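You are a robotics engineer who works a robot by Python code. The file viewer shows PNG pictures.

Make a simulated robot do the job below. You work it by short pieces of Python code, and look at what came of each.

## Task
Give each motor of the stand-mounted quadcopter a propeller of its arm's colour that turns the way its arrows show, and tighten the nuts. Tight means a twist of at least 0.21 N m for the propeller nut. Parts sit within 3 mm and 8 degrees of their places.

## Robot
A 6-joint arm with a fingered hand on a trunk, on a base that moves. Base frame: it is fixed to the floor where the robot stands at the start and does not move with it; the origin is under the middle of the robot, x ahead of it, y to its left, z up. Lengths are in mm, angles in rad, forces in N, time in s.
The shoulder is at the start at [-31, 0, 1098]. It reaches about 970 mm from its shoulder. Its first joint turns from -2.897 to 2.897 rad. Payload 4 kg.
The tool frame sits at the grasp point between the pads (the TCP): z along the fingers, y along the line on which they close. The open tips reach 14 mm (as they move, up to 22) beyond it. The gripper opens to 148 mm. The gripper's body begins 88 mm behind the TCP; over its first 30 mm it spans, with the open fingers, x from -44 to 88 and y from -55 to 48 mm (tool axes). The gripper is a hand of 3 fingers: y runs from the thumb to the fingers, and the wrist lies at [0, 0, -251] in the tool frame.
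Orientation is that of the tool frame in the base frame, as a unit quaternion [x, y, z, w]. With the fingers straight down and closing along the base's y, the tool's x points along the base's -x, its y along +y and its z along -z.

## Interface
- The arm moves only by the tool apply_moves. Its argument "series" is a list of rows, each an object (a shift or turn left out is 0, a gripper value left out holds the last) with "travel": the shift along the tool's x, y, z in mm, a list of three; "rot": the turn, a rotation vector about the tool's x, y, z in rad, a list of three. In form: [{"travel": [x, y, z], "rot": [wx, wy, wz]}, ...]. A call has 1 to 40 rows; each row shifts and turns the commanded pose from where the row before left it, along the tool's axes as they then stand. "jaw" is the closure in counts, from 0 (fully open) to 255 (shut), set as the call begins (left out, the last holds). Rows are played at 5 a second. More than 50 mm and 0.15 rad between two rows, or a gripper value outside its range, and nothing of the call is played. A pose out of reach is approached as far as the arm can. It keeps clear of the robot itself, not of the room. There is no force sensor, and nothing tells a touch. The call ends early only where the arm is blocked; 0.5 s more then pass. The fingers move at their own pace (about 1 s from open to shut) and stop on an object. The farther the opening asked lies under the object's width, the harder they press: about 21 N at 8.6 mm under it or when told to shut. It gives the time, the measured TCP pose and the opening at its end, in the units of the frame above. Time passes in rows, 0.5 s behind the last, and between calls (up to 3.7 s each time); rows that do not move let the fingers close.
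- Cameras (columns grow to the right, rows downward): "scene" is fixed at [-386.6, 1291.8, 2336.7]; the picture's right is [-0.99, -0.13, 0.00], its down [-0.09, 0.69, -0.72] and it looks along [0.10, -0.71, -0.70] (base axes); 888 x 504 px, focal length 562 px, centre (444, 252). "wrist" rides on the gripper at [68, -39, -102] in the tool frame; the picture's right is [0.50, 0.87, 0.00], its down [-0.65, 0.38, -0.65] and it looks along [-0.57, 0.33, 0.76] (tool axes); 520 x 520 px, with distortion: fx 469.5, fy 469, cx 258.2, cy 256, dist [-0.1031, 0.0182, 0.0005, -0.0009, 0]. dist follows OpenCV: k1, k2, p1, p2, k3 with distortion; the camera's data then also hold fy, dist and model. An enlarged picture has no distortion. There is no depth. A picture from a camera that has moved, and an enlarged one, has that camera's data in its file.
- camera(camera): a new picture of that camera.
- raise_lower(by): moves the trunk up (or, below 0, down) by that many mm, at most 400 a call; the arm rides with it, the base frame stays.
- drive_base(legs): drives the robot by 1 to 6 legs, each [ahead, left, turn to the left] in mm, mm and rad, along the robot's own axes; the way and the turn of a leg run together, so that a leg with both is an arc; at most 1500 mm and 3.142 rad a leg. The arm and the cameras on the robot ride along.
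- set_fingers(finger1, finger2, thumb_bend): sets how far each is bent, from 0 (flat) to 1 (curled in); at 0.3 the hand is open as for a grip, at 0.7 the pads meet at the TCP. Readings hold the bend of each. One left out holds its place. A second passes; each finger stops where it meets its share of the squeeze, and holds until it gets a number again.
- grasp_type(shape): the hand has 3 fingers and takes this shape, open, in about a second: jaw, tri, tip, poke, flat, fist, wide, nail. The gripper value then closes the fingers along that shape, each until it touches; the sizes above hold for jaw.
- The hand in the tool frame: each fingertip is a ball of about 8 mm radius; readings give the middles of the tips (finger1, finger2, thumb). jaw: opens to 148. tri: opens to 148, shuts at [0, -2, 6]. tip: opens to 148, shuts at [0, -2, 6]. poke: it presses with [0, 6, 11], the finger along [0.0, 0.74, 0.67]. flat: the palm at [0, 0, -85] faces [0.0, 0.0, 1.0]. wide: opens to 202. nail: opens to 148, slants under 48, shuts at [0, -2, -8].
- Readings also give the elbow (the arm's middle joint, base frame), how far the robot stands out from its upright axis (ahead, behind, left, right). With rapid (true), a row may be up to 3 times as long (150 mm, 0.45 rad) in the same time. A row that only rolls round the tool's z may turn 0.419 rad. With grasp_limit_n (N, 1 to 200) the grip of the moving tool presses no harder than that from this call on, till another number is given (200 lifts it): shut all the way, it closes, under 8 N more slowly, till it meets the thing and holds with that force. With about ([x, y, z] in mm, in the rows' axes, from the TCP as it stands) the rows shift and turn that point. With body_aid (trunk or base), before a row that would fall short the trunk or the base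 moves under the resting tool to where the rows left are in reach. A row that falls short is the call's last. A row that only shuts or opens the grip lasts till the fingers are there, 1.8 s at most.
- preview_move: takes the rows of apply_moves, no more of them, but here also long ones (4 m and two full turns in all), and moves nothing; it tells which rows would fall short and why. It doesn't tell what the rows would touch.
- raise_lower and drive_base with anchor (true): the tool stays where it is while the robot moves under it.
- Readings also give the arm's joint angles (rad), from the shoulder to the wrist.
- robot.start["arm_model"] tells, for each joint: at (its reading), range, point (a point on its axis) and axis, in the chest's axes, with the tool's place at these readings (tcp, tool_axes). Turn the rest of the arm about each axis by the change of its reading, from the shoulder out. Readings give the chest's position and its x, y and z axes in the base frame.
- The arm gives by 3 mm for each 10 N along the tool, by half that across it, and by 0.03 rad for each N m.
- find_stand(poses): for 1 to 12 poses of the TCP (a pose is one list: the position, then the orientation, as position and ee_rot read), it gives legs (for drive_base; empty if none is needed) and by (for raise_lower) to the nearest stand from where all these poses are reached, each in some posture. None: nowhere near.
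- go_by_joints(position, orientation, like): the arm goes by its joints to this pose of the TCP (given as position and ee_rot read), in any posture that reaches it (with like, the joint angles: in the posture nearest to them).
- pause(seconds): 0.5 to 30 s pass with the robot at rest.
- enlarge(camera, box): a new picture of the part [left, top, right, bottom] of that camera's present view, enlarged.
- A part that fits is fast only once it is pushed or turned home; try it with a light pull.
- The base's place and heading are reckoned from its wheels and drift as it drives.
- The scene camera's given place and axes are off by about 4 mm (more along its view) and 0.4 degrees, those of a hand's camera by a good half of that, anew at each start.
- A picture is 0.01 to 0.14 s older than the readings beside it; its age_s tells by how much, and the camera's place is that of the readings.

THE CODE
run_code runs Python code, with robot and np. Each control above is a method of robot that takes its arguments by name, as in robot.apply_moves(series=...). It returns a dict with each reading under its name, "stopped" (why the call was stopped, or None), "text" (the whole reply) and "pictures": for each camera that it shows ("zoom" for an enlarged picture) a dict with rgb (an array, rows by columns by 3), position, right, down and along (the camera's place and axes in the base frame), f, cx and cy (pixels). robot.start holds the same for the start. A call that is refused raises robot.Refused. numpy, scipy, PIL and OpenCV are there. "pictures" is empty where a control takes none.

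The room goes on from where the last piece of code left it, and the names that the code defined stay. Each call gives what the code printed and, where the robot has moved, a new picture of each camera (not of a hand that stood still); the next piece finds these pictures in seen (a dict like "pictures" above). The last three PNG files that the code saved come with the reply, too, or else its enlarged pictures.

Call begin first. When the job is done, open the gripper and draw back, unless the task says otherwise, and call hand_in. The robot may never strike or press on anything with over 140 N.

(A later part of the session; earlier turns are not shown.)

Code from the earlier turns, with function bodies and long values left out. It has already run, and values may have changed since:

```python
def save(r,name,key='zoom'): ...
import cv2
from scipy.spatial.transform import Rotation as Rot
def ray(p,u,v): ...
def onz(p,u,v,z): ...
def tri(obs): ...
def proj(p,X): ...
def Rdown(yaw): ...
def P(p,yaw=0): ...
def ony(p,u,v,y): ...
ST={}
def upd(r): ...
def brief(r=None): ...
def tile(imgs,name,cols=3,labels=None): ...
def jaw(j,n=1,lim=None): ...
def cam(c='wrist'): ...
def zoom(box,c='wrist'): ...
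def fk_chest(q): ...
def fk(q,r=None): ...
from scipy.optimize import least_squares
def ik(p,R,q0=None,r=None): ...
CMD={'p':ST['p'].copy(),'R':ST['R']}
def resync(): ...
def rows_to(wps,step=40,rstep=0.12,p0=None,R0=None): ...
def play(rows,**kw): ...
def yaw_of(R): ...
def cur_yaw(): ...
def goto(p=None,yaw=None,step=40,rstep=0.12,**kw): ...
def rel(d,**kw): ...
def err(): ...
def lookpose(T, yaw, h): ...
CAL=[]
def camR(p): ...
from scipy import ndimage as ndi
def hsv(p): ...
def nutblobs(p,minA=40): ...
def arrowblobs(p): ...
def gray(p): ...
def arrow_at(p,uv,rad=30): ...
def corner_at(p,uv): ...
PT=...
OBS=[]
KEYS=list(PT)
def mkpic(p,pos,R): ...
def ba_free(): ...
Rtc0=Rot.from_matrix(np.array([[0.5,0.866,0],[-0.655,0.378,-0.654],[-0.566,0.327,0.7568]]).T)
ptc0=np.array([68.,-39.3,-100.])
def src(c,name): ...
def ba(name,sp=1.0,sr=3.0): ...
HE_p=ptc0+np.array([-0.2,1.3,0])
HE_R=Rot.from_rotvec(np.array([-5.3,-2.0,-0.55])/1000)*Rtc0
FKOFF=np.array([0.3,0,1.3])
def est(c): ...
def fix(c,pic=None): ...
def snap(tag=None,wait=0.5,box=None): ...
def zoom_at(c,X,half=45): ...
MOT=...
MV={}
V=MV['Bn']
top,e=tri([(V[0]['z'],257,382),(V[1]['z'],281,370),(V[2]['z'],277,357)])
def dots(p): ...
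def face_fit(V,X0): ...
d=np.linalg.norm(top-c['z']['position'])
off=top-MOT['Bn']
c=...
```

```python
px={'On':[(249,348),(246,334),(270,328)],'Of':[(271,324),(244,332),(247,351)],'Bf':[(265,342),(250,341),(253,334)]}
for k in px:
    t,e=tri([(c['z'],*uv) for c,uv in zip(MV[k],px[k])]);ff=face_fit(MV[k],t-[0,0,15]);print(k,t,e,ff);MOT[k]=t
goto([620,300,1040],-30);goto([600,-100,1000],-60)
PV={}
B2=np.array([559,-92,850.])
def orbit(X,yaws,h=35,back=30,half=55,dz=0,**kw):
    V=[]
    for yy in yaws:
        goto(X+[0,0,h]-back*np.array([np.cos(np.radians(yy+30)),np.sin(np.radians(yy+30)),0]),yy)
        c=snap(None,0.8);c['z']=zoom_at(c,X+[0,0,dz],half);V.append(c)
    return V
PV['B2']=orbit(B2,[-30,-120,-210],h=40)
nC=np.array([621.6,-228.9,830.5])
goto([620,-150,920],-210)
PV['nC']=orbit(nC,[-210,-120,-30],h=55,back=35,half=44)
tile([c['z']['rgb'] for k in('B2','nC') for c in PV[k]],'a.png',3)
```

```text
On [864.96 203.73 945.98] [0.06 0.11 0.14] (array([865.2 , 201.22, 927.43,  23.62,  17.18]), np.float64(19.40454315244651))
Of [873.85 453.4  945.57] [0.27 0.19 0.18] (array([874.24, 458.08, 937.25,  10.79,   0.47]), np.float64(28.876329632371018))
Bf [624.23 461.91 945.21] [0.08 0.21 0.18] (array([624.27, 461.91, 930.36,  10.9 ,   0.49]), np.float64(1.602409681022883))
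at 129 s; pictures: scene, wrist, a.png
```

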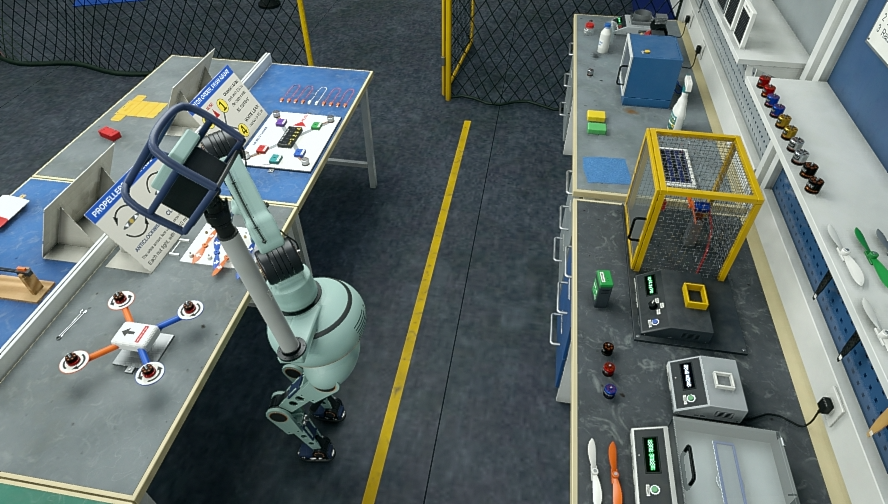

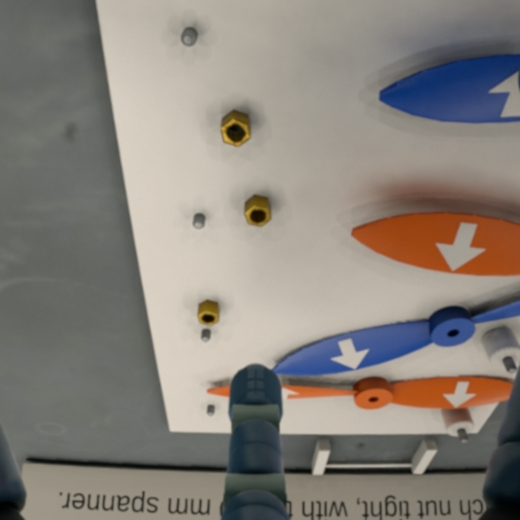

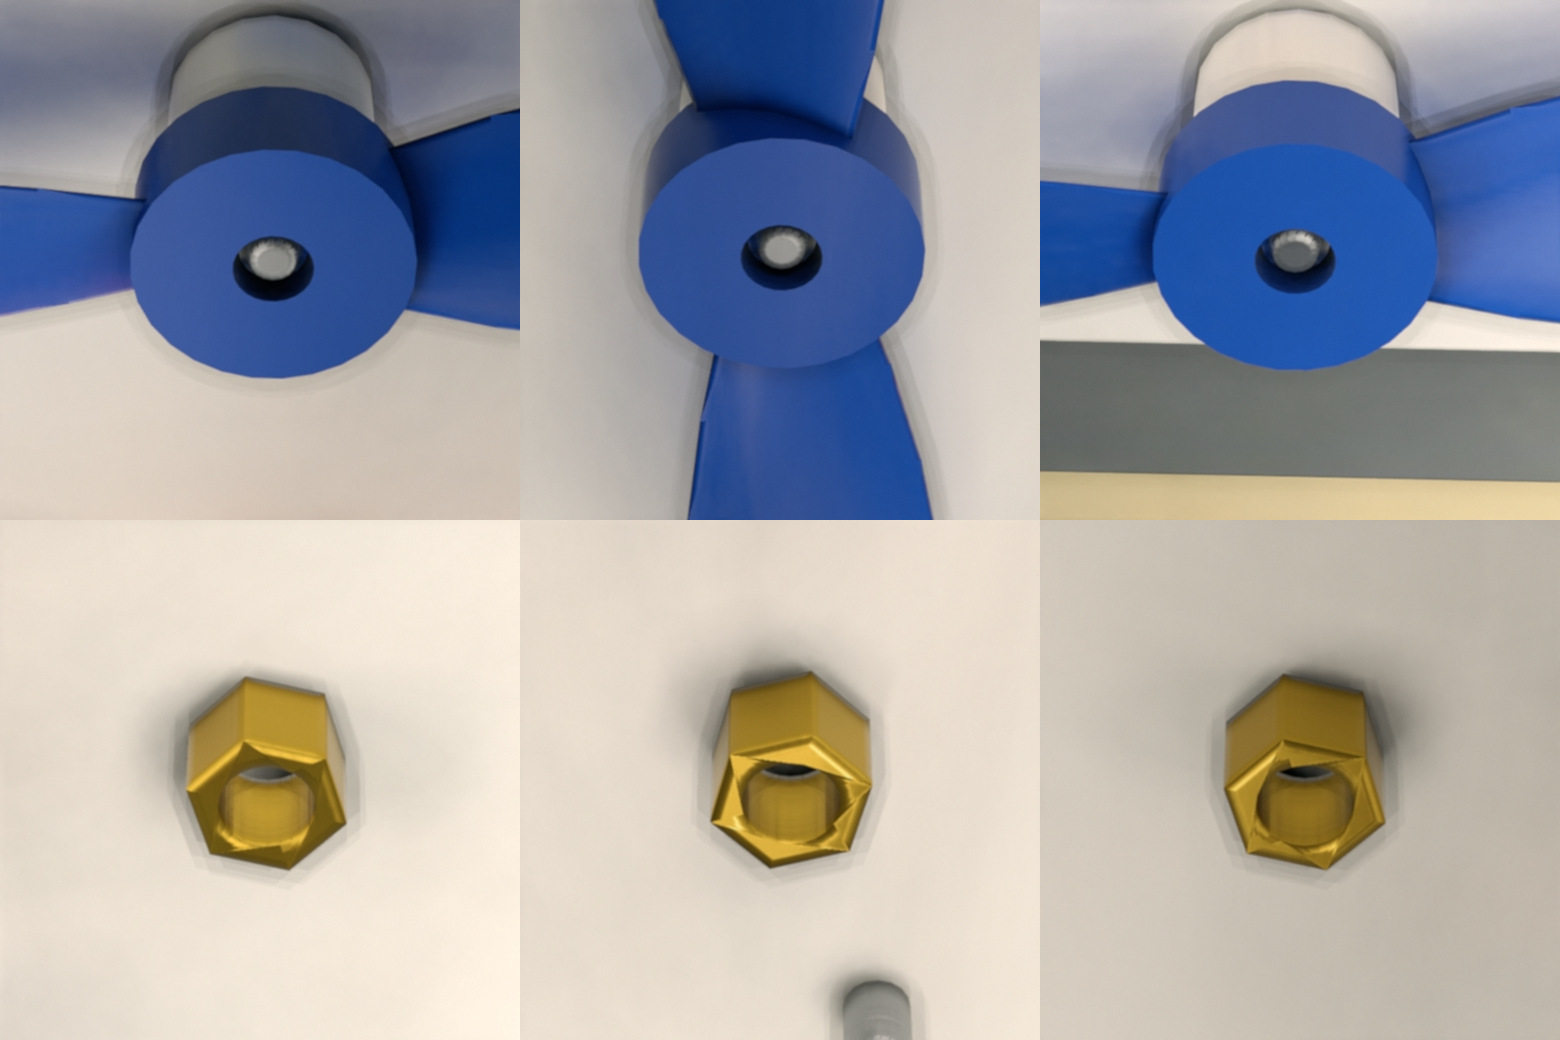

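```python
def samp(img,uv):
    return np.stack([ndi.map_coordinates(img[...,k],[uv[...,1],uv[...,0]],order=1,mode='nearest') for k in range(3)],-1)
def circ(C,r,n=72,R=None,a0=0,a1=360):
    a=np.radians(np.linspace(a0,a1,n,endpoint=False));e=np.c_[np.cos(a),np.sin(a),0*a];t=np.c_[-np.sin(a),np.cos(a),0*a]
    if R is not None: e=R.apply(e);t=R.apply(t)
    return np.array(C)+r*e,t
def seg(A,B,n=8):
    A=np.array(A,float);B=np.array(B,float);s=np.linspace(.12,.88,n)[:,None];t=(B-A)/np.linalg.norm(B-A)
    return A+s*(B-A),np.repeat(t[None],n,0)
def cat(*L): return np.vstack([l[0] for l in L]),np.vstack([l[1] for l in L])
def edgefit(pics,model,x0,ranges=(12,6,3),thr=2.0,prior=None,mask=None,fs=0.7):
    x=np.array(x0,float);imgs=[ndi.gaussian_filter(np.array(p['rgb']).astype(float),(0.8,0.8,0)) for p in pics]
    for rg in ranges:
        data=[]
        for i,(p,img) in enumerate(zip(pics,imgs)):
            Pp,Tt=model(x,p,i);uv=proj(p,Pp);t=proj(p,Pp+0.05*Tt)-uv;t/=np.linalg.norm(t,axis=1)[:,None]+1e-12;nn=np.c_[t[:,1],-t[:,0]]
            s=np.arange(-rg,rg+.01,.25);q=uv[:,None]+s[None,:,None]*nn[:,None]
            g=np.linalg.norm(samp(img,q+.5*nn[:,None])-samp(img,q-.5*nn[:,None]),axis=2)
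            j=np.argmax(g*np.exp(-.5*(s/(rg*1.0))**2),1)
            for _ in range(6):
                jl=np.clip(j-1,0,len(s)-1);jr=np.clip(j+1,0,len(s)-1);ar=np.arange(len(j))
                j=np.where(g[ar,jl]>g[ar,j],jl,np.where(g[ar,jr]>g[ar,j],jr,j))
            H,W=img.shape[:2]
            ok=(g[np.arange(len(j)),j]>thr)&(j>0)&(j<len(s)-1)&(uv[:,0]>2)&(uv[:,0]<W-3)&(uv[:,1]>2)&(uv[:,1]<H-3)
            if mask is not None: ok&=mask(p,uv,nn,i)
            data.append((ok,uv+s[j][:,None]*nn,nn))
        def f(x):
            res=[]
            for i,(p,(ok,e,nn)) in enumerate(zip(pics,data)):
                uv=proj(p,model(x,p,i)[0]);res.append(((uv-e)*nn).sum(1)[ok])
            if prior is not None: res.append(prior(x))
            return np.concatenate(res)
        s=least_squares(f,x,loss='cauchy',f_scale=max(fs,rg/4));x=s.x
    return x,{'med':float(np.median(np.abs(s.fun))),'n':len(s.fun),'inl':int((np.abs(s.fun)<1.0).sum())}
def draw(p,Pp,col=(0,255,0),img=None,r=1):
    img=np.array(p['rgb']).astype(np.uint8).copy() if img is None else img
    for u,v in np.atleast_2d(proj(p,Pp)):
        if abs(u)<5000 and abs(v)<5000: cv2.circle(img,(int(round(u)),int(round(v))),r,col,-1)
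    return img
def azto(p,C): d=p['position']-C;return np.degrees(np.arctan2(d[1],d[0]))
V=PV['B2'];h0,e=tri([(V[0]['z'],273,268),(V[1]['z'],262,257),(V[2]['z'],255,261)]);print(h0,e)
def m(x,p,i):
    C=x[:3]+np.r_[x[6+2*i:8+2*i],0];a=azto(p,h0)
    return cat(circ(C,x[3]),circ(C,x[4],36),circ(C-[0,0,x[5]],x[3],14,a0=a-45,a1=a+45))
x,info=edgefit([c['z'] for c in V],m,np.r_[h0,11.5,3.3,9,np.zeros(6)],prior=lambda x:x[6:]*1.0);print(x,info)
ims=[draw(c['z'],m(x,c['z'],i)[0]) for i,c in enumerate(V)]
V=PV['nC'];n0,e=tri([(V[0]['z'],267,286),(V[1]['z'],272,283),(V[2]['z'],266,286)]);print(n0,e)
def hexpts(C,af,ang,R=None):
    a=np.radians(ang+60*np.arange(6));e=np.c_[np.cos(a),np.sin(a),0*a]*af/np.sqrt(3)
    return np.array(C)+(e if R is None else R.apply(e))
def nutmodel(C,ang,camp,af=10.,h=8.,R=None,ang0=None):
    # C: middle of the top face; ang: azimuth of a corner
    up=np.array([0,0,1.]) if R is None else R.apply([0,0,1.])
    Tp=hexpts(C,af,ang,R);Bt=Tp-h*up;L=[]
    d=camp-np.array(C);d=d if R is None else R.inv().apply(d);az=np.degrees(np.arctan2(d[1],d[0]))
    a0=ang if ang0 is None else ang0
    vis=[np.cos(np.radians(a0+60*k+30-az))>0.08 for k in range(6)]
    for k in range(6):
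        L.append(seg(Bt[k],Bt[(k+1)%6]) if vis[k] else seg(Tp[k],Tp[(k+1)%6]))
    for k in range(6):
        if vis[k]!=vis[k-1]: L.append(seg(Tp[k],Bt[k]))
    return cat(*L)
c0=onz(V[2]['z'],285-0,221,n0[2])-n0
a0=np.degrees(np.arctan2(*(onz(V[2]['z'],244,221,n0[2])-n0)[[1,0]]));print(a0)
def m2(x,p,i): return nutmodel(x[:3]+np.r_[x[6+2*i:8+2*i],0],x[3],p['position'],x[4],x[5],ang0=a0)
x,info=edgefit([c['z'] for c in V],m2,np.r_[n0,a0,10,8,np.zeros(6)],prior=lambda x:x[6:]*1.0);print(x,info)
ims+=[draw(c['z'],m2(x,c['z'],i)[0]) for i,c in enumerate(V)]
tile(ims,'a.png')
```

```text
[559.3  -91.23 850.5 ] [0.27 0.02 0.25]
[559.29 -91.24 850.56  11.46   3.24   8.89   0.01   0.26  -0.06  -0.02   0.05  -0.23] {'med': 0.24281940889070158, 'n': 365, 'inl': 361}
[ 621.93 -228.73  833.54] [0.62 0.4  0.42]
-169.05224845804915
[ 621.77 -228.65  833.61 -164.89    9.97    8.02   -0.23   -0.56    0.4     0.16   -0.1     0.23] {'med': 0.21632407847498686, 'n': 193, 'inl': 171}
at 129 s; pictures: a.png
```

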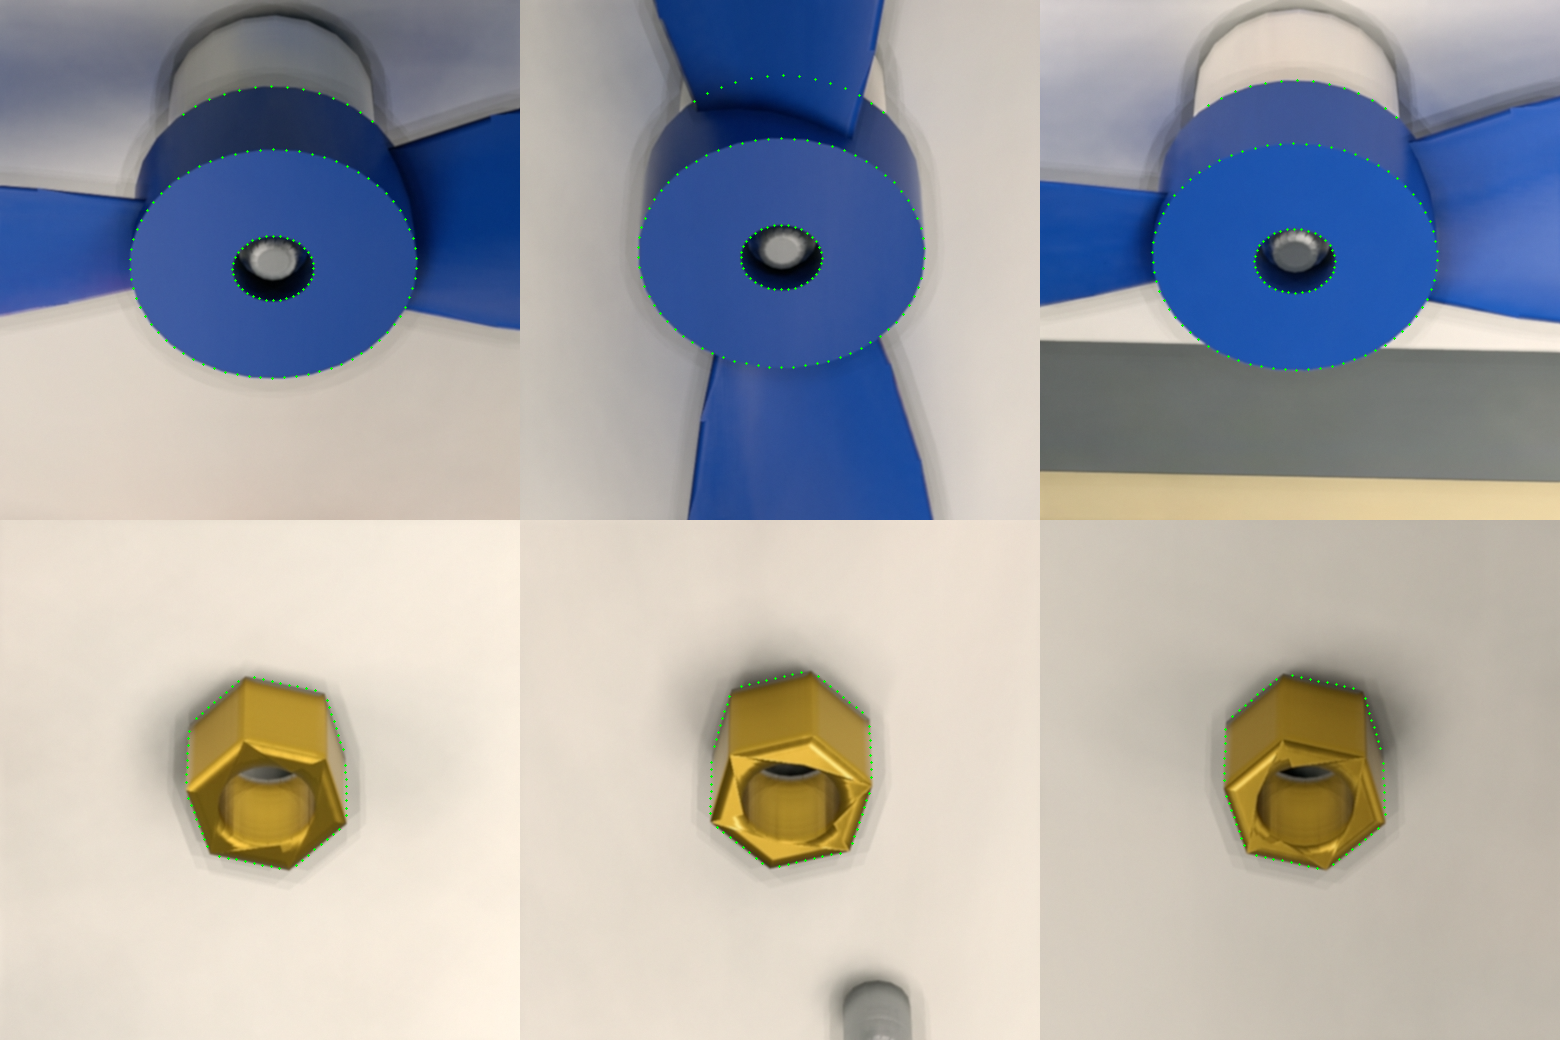

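```python
for k in MOT:
    V=MV[k];t=MOT[k]
    def m(x,p,i):
        C=np.r_[t[:2],0]+np.r_[x[3+3*i:6+3*i]]
        return circ(C+[0,0,x[0]],x[1],120)
    def wmask(p,uv,nn,i): return np.ones(len(uv),bool)
    # white-to-colour edge of the disc
    pics=[]
    for c in V:
        q=dict(c['w']);rgb=np.array(q['rgb']).astype(float);q['rgb']=np.repeat(rgb.min(2)[...,None],3,2);pics.append(q)
    x,info=edgefit(pics,m,np.r_[908,40,0,np.zeros(9)],ranges=(14,8,4,2),prior=lambda x:x[2:]*0.5);print(k,x,info)
ims=[draw(c['w'],m(x,c['w'],i)[0],r=0) for i,c in enumerate(V)]
tile([cv2.resize(i[60:280,140:380],None,fx=2.2,fy=2.2) for i in ims],'a.png')
# propeller tips and hubs from the round of views
for k,obs in {'B2':[(0,254,98),(1,365,152),(2,135,146),(3,124,236),(7,144,205)],'O2':[(0,250,195),(1,291,207),(2,212,209),(3,206,239),(7,215,228)],
  'B1':[(0,213,314),(1,148,263),(2,308,309),(3,374,256),(4,398,167),(5,315,96)],'O1':[(0,165,330),(1,84,248),(2,287,344),(3,388,294),(4,463,188),(5,393,56)],
  'B1b':[(4,33,25),(5,13,214),(6,57,305)],'O1b':[(0,425,336),(3,474,15),(7,475,120)],
  'hO2':[(0,427,219),(2,374,111),(3,221,90),(7,284,115)],'hB1':[(0,348,279),(2,383,209),(3,332,139),(4,232,103),(5,147,162)],'hO1':[(0,296,338),(2,397,287),(3,425,186),(4,368,62),(5,193,52)]}.items():
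    print(k,*tri([(CAL[i]['w'],u,v) for i,u,v in obs]))
```

```text
Bn [904.48  40.4    0.    -0.07  -0.25   0.43  -0.24  -0.    -0.33   0.3   -0.59  -0.08] {'med': 0.23652961460281113, 'n': 370, 'inl': 370}
On [905.15  40.28  -0.    -0.14  -0.4   -0.52  -0.02  -0.29   0.13  -0.25  -0.33   0.35] {'med': 0.19958415327754395, 'n': 370, 'inl': 370}
Of [904.82  40.27  -0.    -0.31  -0.33   0.36   0.1   -0.43  -0.03  -0.23  -0.27  -0.33] {'med': 0.22366832767071082, 'n': 370, 'inl': 370}
Bf [904.45  40.36  -0.    -0.17  -0.06   0.06  -0.17  -0.42  -0.13   0.1    0.08   0.07] {'med': 0.23794207933810343, 'n': 370, 'inl': 370}
B2 [ 566.49 -190.69  845.44] [0.53 1.34 0.55 0.96 0.89]
O2 [ 619.82 -192.59  846.67] [0.32 0.58 0.23 0.24 0.64]
B1 [ 733.14 -220.44  830.63] [0.6  2.04 0.58 1.78 0.07 1.64]
O1 [ 753.23 -259.64  829.45] [0.89 0.25 0.71 0.64 0.67 0.89]
B1b [657.74 -36.26 831.08] [0.67 0.38 0.55]
O1b [760.32 -59.49 830.41] [0.27 0.19 0.13]
hO2 [634.4  -93.88 849.17] [0.64 0.49 0.39 0.61]
hB1 [ 695.25 -128.66  834.03] [0.26 0.59 0.36 0.3  0.18]
hO1 [ 756.54 -159.9   833.98] [0.06 0.31 0.32 0.16 0.21]
at 129 s; pictures: a.png
```

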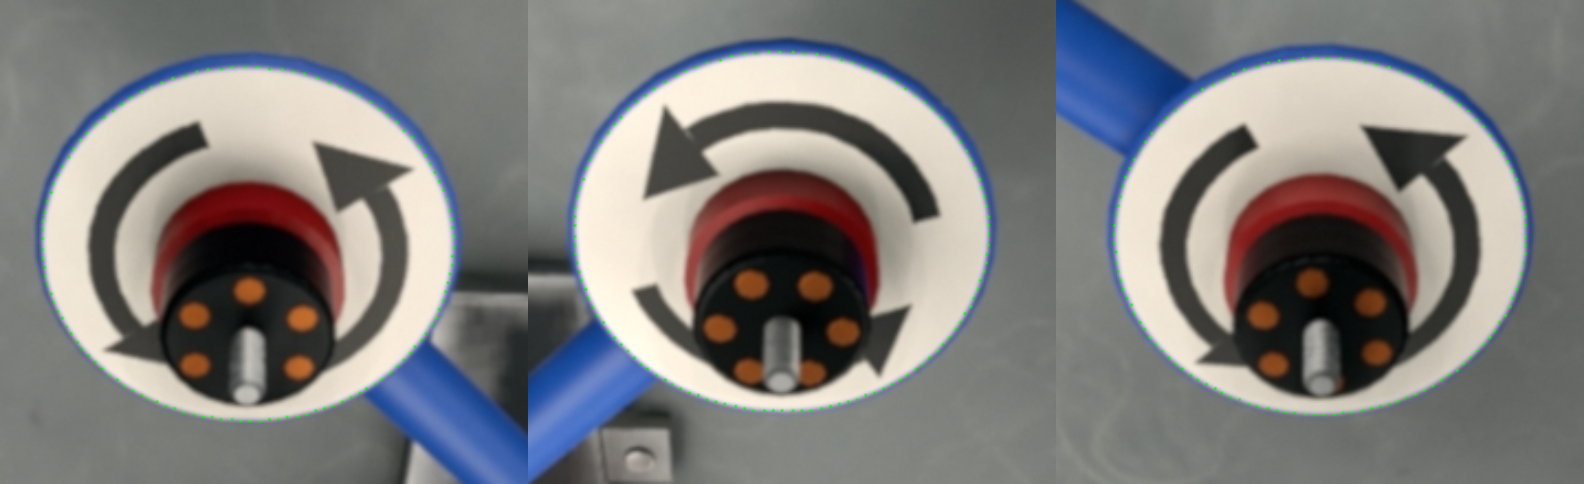

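```python
def J(opening): return int(round(255*(1-opening/148.)))
def estp():
    r=ST['r'];p,R=fk(r['joint angles']);return 0.72*(p-FKOFF)+0.28*ST['p'], Rot.concatenate([Rot.from_matrix(R),ST['R']]).mean(weights=[.6,.4])
def settle(p,n=2,tol=0.45,wait=0.5):
    p=np.array(p,float)
    for i in range(n+1):
        upd(robot.pause(seconds=wait));e=p-estp()[0]
        if np.abs(e).max()<tol or i==n: break
        rel(e)
    return e
def uvec(az): return np.array([np.cos(np.radians(az)),np.sin(np.radians(az)),0])
HB2=np.array([559.3,-91.24,850.5]);yaw=-85.9
G=HB2+4.0*uvec(90+yaw)+[0,0,1.5]
goto(G+[0,0,60],yaw);jaw(J(80),3,lim=5);print(settle(G+[0,0,60]))
rel([0,0,-35],step=20);c1=snap();print(c1['est'][0]-G)
rel([0,0,-25],step=10);print(settle(G));c=snap();brief()
tile([c1['w']['rgb'],c['w']['rgb'],zoom([130,110,390,370])['rgb']],'a.png')
```

```text
[ 0.68 -0.03 -0.65]
[ 0.49 -0.65 25.85]
[-0.36  0.21  0.24]
t 140.5 p [563.0, -92.0, 851.9] yaw -86.0 z [-0.0026, -0.0058, -1.0] open 80.3 tips [[41.1, 24.4, 5.5], [-41.9, 24.3, 5.8], [-0.5, -48.3, 5.4]] q [0.717, 0.344, 0.0, 2.344, 0.29, 0.349, -1.042] stop None
at 141 s; pictures: scene, wrist, a.png
```

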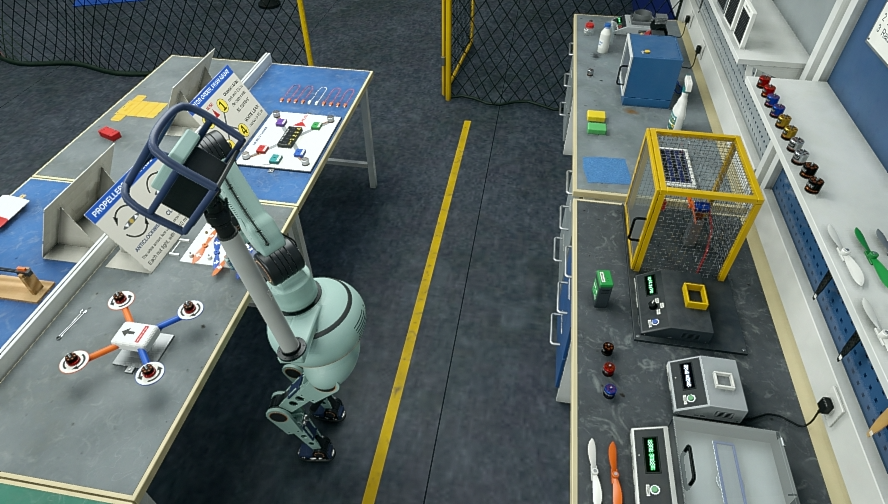

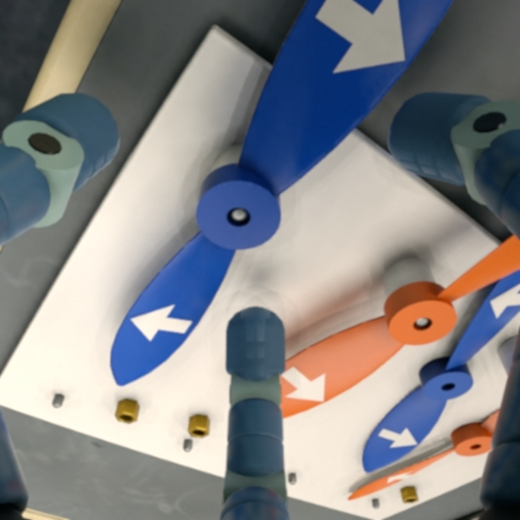

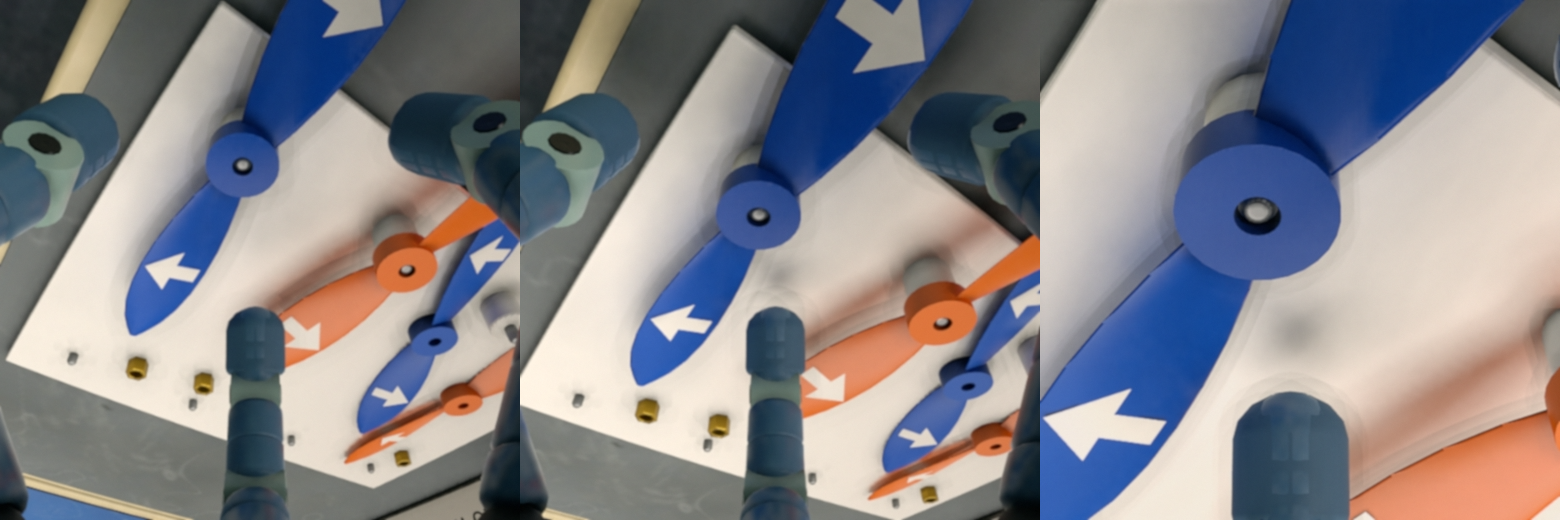

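```python
def hubmodel(x,p,R0=None):
    R=Rot.from_rotvec([x[3],x[4],0]);C=x[:3];a=azto(p,C)
    return cat(circ(C,11.46,72,R),circ(C,3.24,36,R),circ(C-R.apply([0,0,8.9]),11.46,20,R,a0=a-75,a1=a+75))
def hubfit(p,C0,zprior=None,ranges=(16,8,4,2),tilt_w=2.0):
    x,info=edgefit([p],lambda x,p,i:hubmodel(x,p),np.r_[C0,0,0],ranges=ranges,prior=lambda x:np.r_[x[3:]*tilt_w,[] if zprior is None else (x[2]-zprior)*20])
    return x,info
def totool(c,X): p,R=c['est'];return R.inv().apply(np.array(X)-p)
def toworld(c,x): p,R=c['est'];return p+R.apply(x)
ims=[]
for op in[50,40,34]:
    jaw(J(op),2);c=snap(wait=0);c['z']=zoom_at(c,HB2,85);x,info=hubfit(c['z'],HB2)
    print(op,ST['r']['opening'],ST['r']['fingertips'],x[:3]-HB2,np.degrees(x[3:]),info);ims.append(draw(c['z'],hubmodel(x,c['z'])[0]))
tile(ims,'a.png')
```

```text
50 51.0 [[28.2, 17.1, 6.1], [-28.4, 16.7, 5.6], [0.5, -33.2, 5.5]] [-0.11  0.13 -0.61] [-0.37  0.08] {'med': 0.2339702655934498, 'n': 122, 'inl': 120}
40 40.0 [[24.4, 13.4, 5.7], [-23.7, 13.8, 6.0], [0.3, -27.9, 5.2]] [-0.13  0.17 -0.56] [-0.31  0.12] {'med': 0.1851372181769023, 'n': 122, 'inl': 119}
34 32.8 [[21.2, 12.2, 5.5], [-21.3, 12.1, 6.2], [-0.3, -24.8, 5.9]] [ 0.22  0.25 -0.55] [-0.32  0.1 ] {'med': 0.24086757734536135, 'n': 122, 'inl': 121}
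at 145 s; pictures: scene, wrist, a.png
```

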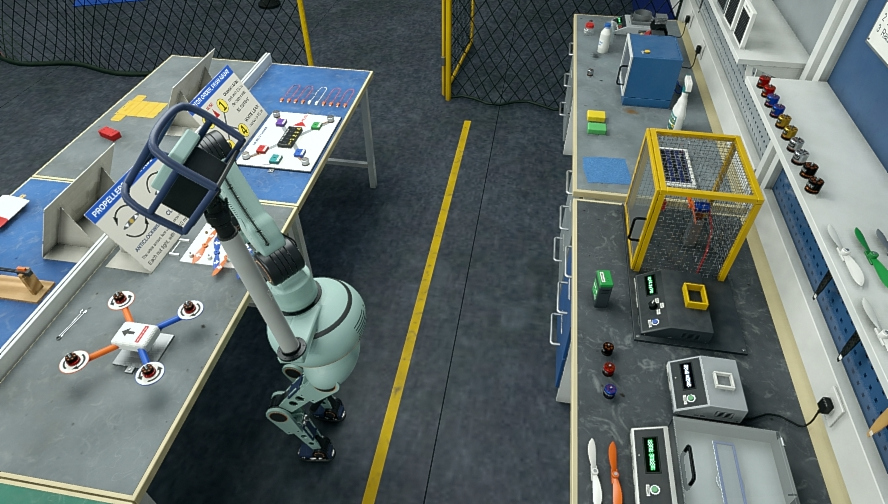

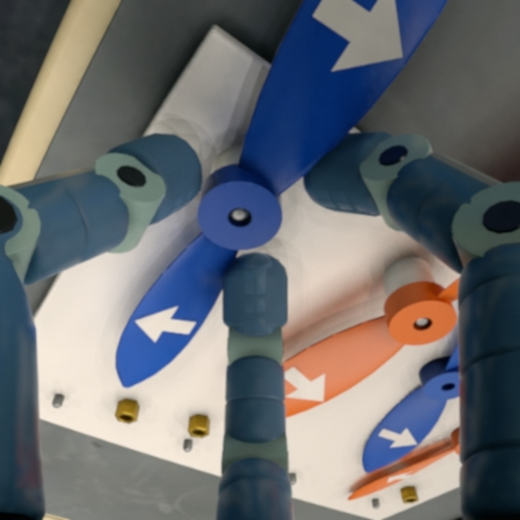

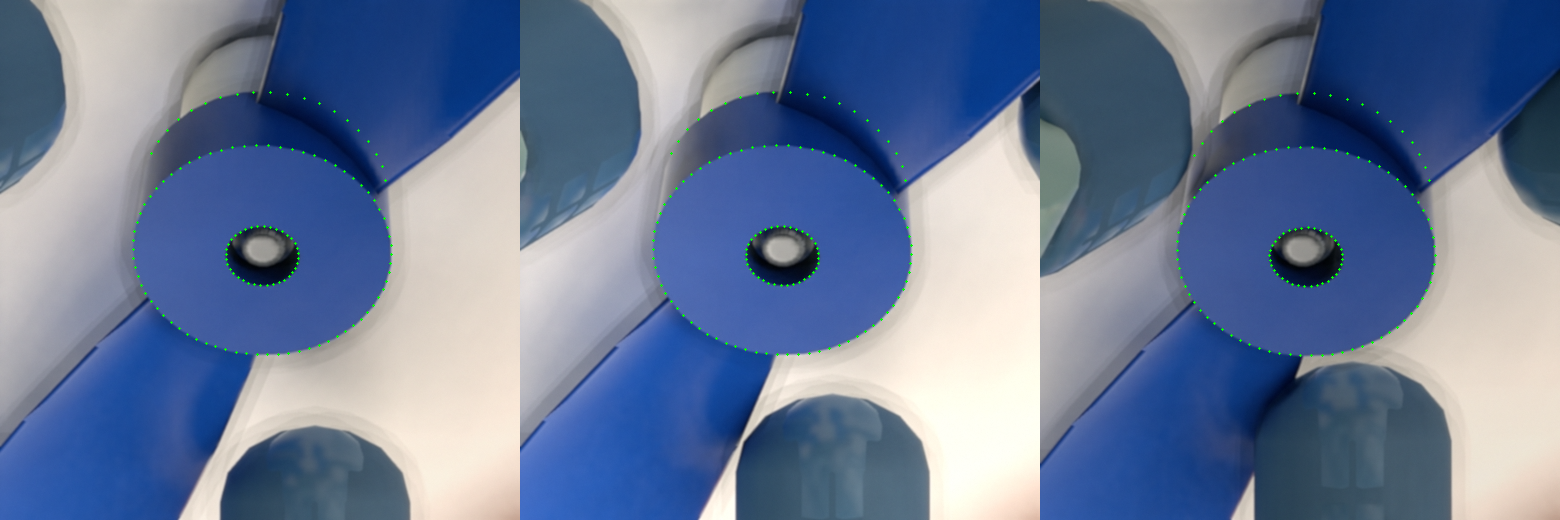

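```python
jaw(255,4,lim=5);c=snap(wait=0.5);c['z']=zoom_at(c,HB2,85);x,info=hubfit(c['z'],HB2)
print(ST['r']['opening'],ST['r']['fingertips'],x[:3]-HB2,np.degrees(x[3:]),info,totool(c,x[:3]))
tile([draw(c['z'],hubmodel(x,c['z'])[0])],'a.png')
```

```text
19.1 [[10.6, 6.9, 5.9], [-10.0, 7.3, 6.3], [0.6, -22.0, 6.5]] [-0.99 -0.14  0.59] [ 4.02 -1.8 ] {'med': 0.2038314222542534, 'n': 111, 'inl': 106} [ 0.1  -5.64  0.89]
at 147 s; pictures: scene, wrist, a.png
```

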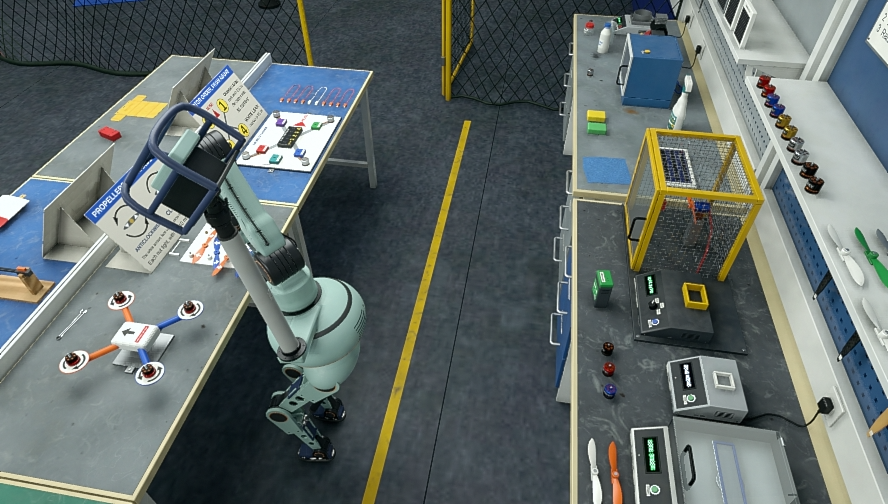

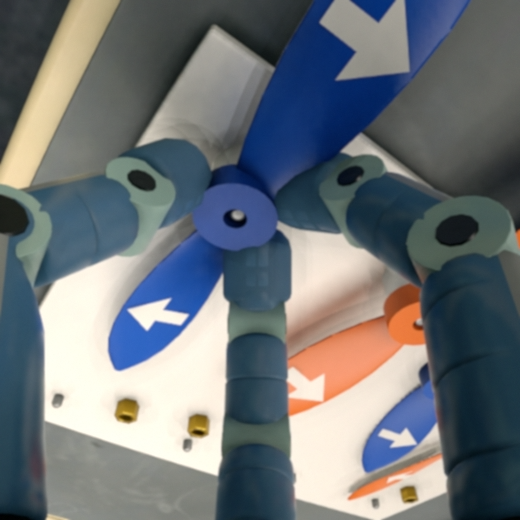

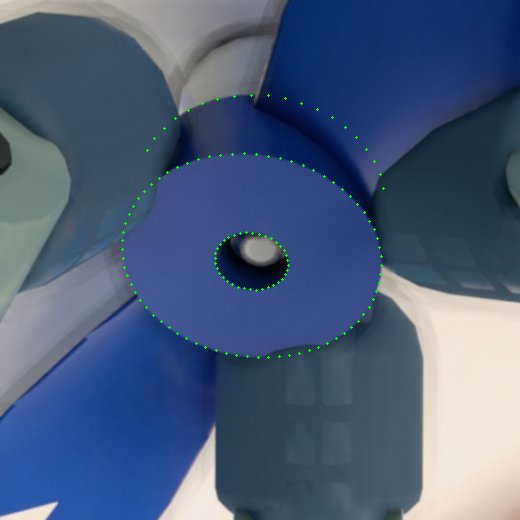

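```python
hub_t=totool(c,x[:3])
def inhand_hub(c,hub_t,half=85):
    X0=toworld(c,hub_t);c['z']=zoom_at(c,X0,half);x,info=hubfit(c['z'],X0,tilt_w=0.5)
    n=Rot.from_rotvec([x[3],x[4],0]).apply([0,0,1.])
    return totool(c,x[:3]),c['est'][1].inv().apply(n),x,info
ims=[]
for dz,st in[(5,2.5),(10,3),(35,10)]:
    rel([0,0,dz],step=st);c=snap();hub_t,hub_n,x,info=inhand_hub(c,hub_t)
    print(ST['r']['opening'],ST['r']['fingertips'],hub_t,np.round(hub_n,3).tolist(),np.degrees(x[3:]),info);ims.append(draw(c['z'],hubmodel(x,c['z'])[0]))
tile(ims,'a.png')
```

```text
18.5 [[10.6, 6.9, 5.9], [-10.3, 7.1, 5.6], [0.6, -22.0, 6.5]] [ 0.21 -5.26  0.96] [-0.074, -0.037, -0.997] [ 4.08 -1.81] {'med': 0.2556591923301351, 'n': 110, 'inl': 108}
18.8 [[10.8, 5.6, 6.1], [-10.4, 6.1, 5.8], [0.6, -22.0, 6.5]] [ 0.19 -6.06  0.95] [-0.064, -0.046, -0.997] [ 3.58 -2.25] {'med': 0.2385975261740843, 'n': 113, 'inl': 107}
18.8 [[10.8, 5.6, 6.1], [-10.4, 6.1, 5.8], [0.6, -22.0, 6.5]] [ 0.17 -6.05  0.97] [-0.061, -0.047, -0.997] [ 3.44 -2.38] {'med': 0.1977230014843972, 'n': 112, 'inl': 109}
at 151 s; pictures: scene, wrist, a.png
```

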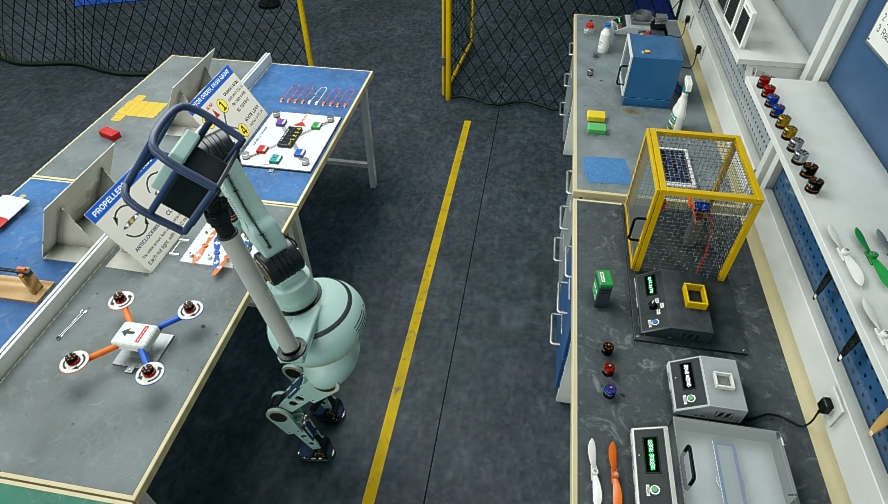

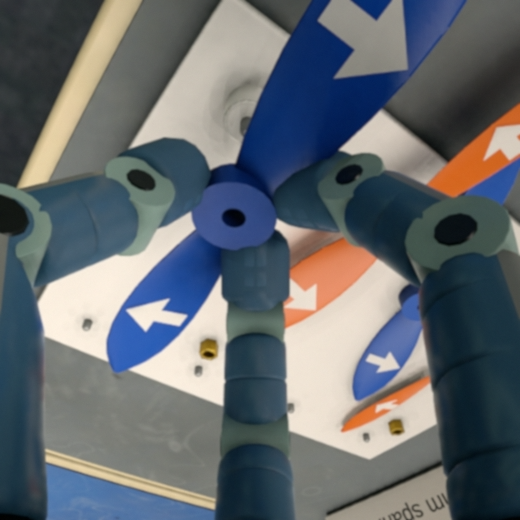

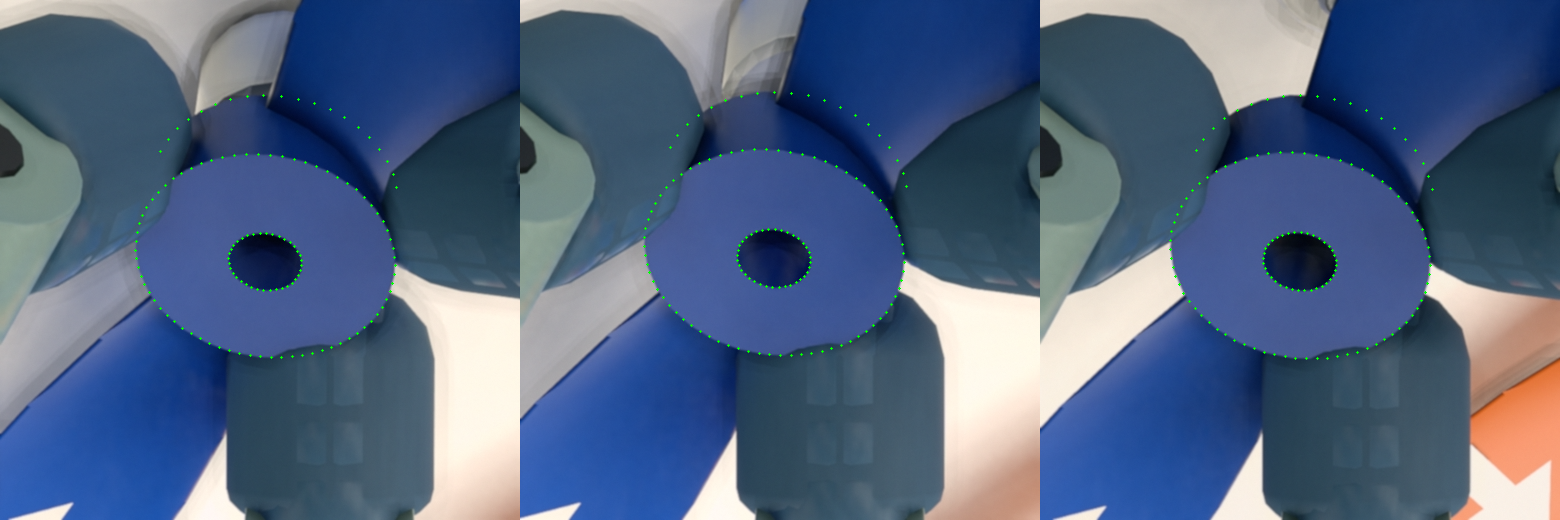

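```python
DOFF=np.array([-0.12,-0.28,-40.8])
def discfit(c,top0,ranges=(8,4,2),zw=1.0):
    p=c['w'];rgb=np.array(p['rgb']).astype(float);q=dict(p);q['rgb']=np.repeat(rgb.min(2)[...,None],3,2)
    def mask(pp,uv,nn,i):
        cen=proj(p,top0+DOFF);d=cen-uv;d/=np.linalg.norm(d,axis=1)[:,None];ok=np.ones(len(uv),bool)
        for s in(5,8):
            v=samp(rgb,uv+s*d);ok&=(v.min(1)>110)&((v.max(1)-v.min(1))<0.3*v.max(1))
        return ok
    x,info=edgefit([q],lambda x,p,i:circ(x+DOFF,40.33,240),top0,ranges=ranges,mask=mask,prior=lambda x:np.array([(x[2]-top0[2])*zw]),fs=0.4)
    return x,info
def align_R(n_tool,yaw):
    R=Rdown(np.radians(yaw));n=R.apply(n_tool);n/=np.linalg.norm(n);ax=np.cross(n,[0,0,1.])
    return Rot.from_rotvec(ax/ (np.linalg.norm(ax)+1e-12)*np.arccos(np.clip(n[2],-1,1)))*R
def move(p,R,step=40,rstep=0.12,**kw): return play(rows_to([(p,R)],step,rstep),**kw)
k='Bn';yaw=-85.9
goto([570,-90,1010]);goto([620,200,1010],step=30)
Rp=align_R(hub_n,yaw);bot_t=hub_t-9*hub_n
move(MOT[k]+[0,0,25]-Rp.apply(bot_t),Rp,step=15)
def propstate(k):
    global hub_t,hub_n
    c=snap();hub_t,hub_n,x,info=inhand_hub(c,hub_t)
    t,i2=discfit(c,MOT[k]);n=c['est'][1].apply(hub_n);bot=x[:3]-9*n
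    print('hub_t',hub_t,'tilt',np.degrees(x[3:]),'shaft-nom',t-MOT[k],'bottom-shaft',bot-t,info,i2,'open',ST['r']['opening'])
    im=draw(c['w'],circ(t+DOFF,40.33,60)[0],r=0);im=draw(c['w'],t,(255,0,0),im,1)
    return c,bot-t,x,[im,draw(c['z'],t,(255,0,0),draw(c['z'],hubmodel(x,c['z'])[0]),3)]
c,d,x,ims=propstate(k);tile(ims,'a.png')
```

```text
hub_t [-0.25 -5.86  0.72] tilt [2.75 0.26] shaft-nom [ 0.6  -0.44 -0.23] bottom-shaft [ 1.31 -0.69 26.38] {'med': 0.27714887669910265, 'n': 111, 'inl': 105} {'med': 0.13012134493847602, 'n': 63, 'inl': 60} open 20.0
at 156 s; pictures: scene, wrist, a.png
```

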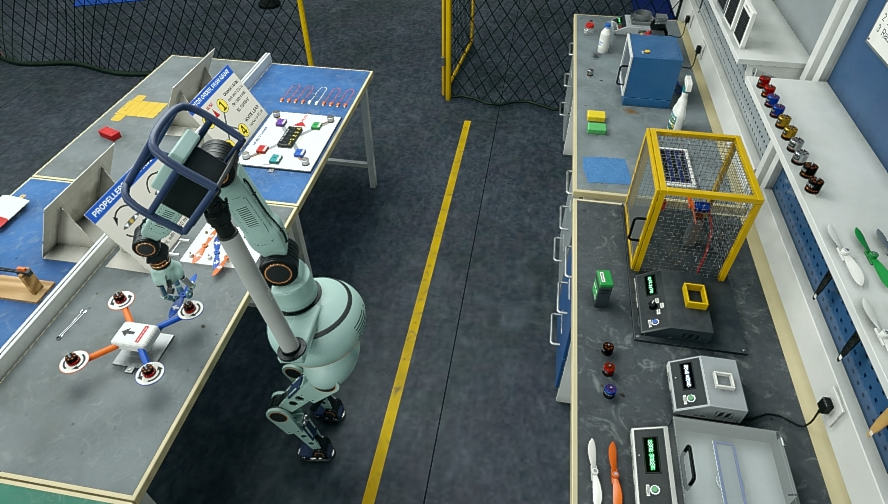

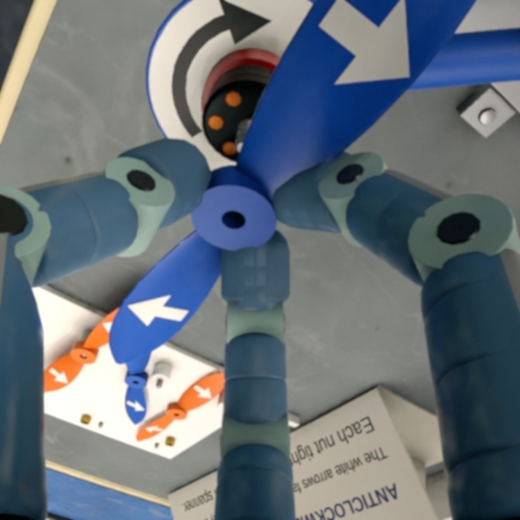

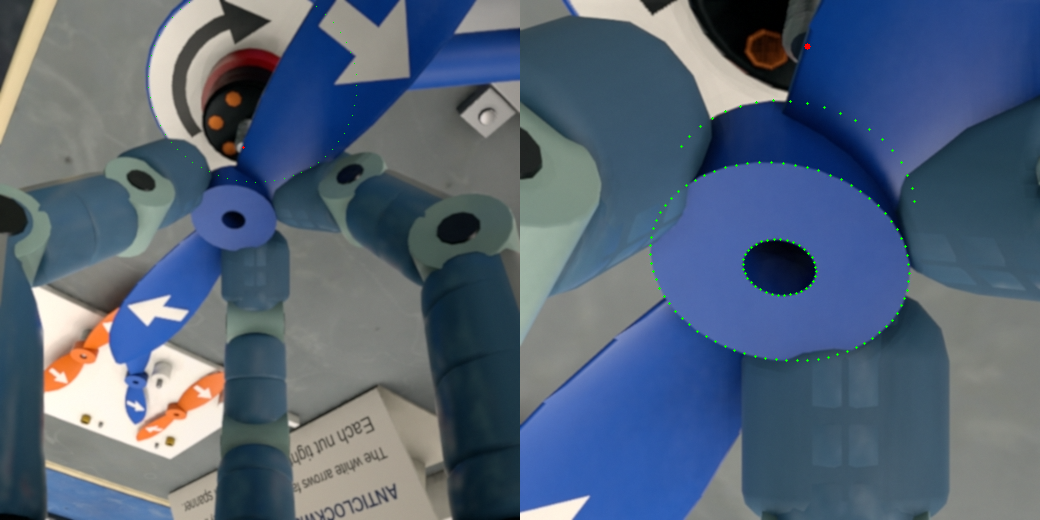

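```python
def correct(c,d,x,h,level=True,step=8):
    # d: bottom middle minus shaft top; bring it to (0,0,h); level about the bottom middle
    n=Rot.from_rotvec([x[3],x[4],0]).apply([0,0,1.])
    dR=Rot.from_rotvec([-x[3],-x[4],0]) if level else Rot.identity()
    lever=CMD['R'].apply(hub_t-9*hub_n)
    return move(CMD['p']+np.array([0,0,h])-d+lever-dR.apply(lever),dR*CMD['R'],step=step)
allims=[]
for h in[10,2.5,2]:
    correct(c,d,x,h,level=h>2);c,d,x,ims=propstate(k);allims+=ims
tile(allims[0::2]+allims[1::2],'a.png')
```

```text
hub_t [ 0.23 -5.89  0.69] tilt [-1.6   1.03] shaft-nom [-0.02 -0.31 -0.1 ] bottom-shaft [-0.17  0.13  9.86] {'med': 0.25542224967443156, 'n': 109, 'inl': 104} {'med': 0.10471795903470138, 'n': 71, 'inl': 71} open 19.4
hub_t [ 0.14 -5.84  0.84] tilt [-0.51 -0.3 ] shaft-nom [ 0.11 -0.57 -0.02] bottom-shaft [0.09 0.45 1.84] {'med': 0.25875013345547665, 'n': 115, 'inl': 104} {'med': 0.2271553014340371, 'n': 93, 'inl': 93} open 19.3
hub_t [ 0.16 -5.85  0.81] tilt [-0.49 -0.31] shaft-nom [ 0.09 -0.57 -0.05] bottom-shaft [0.12 0.46 1.9 ] {'med': 0.25202850963946466, 'n': 113, 'inl': 103} {'med': 0.24336612514417885, 'n': 92, 'inl': 92} open 19.3
at 160 s; pictures: scene, wrist, a.png
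```

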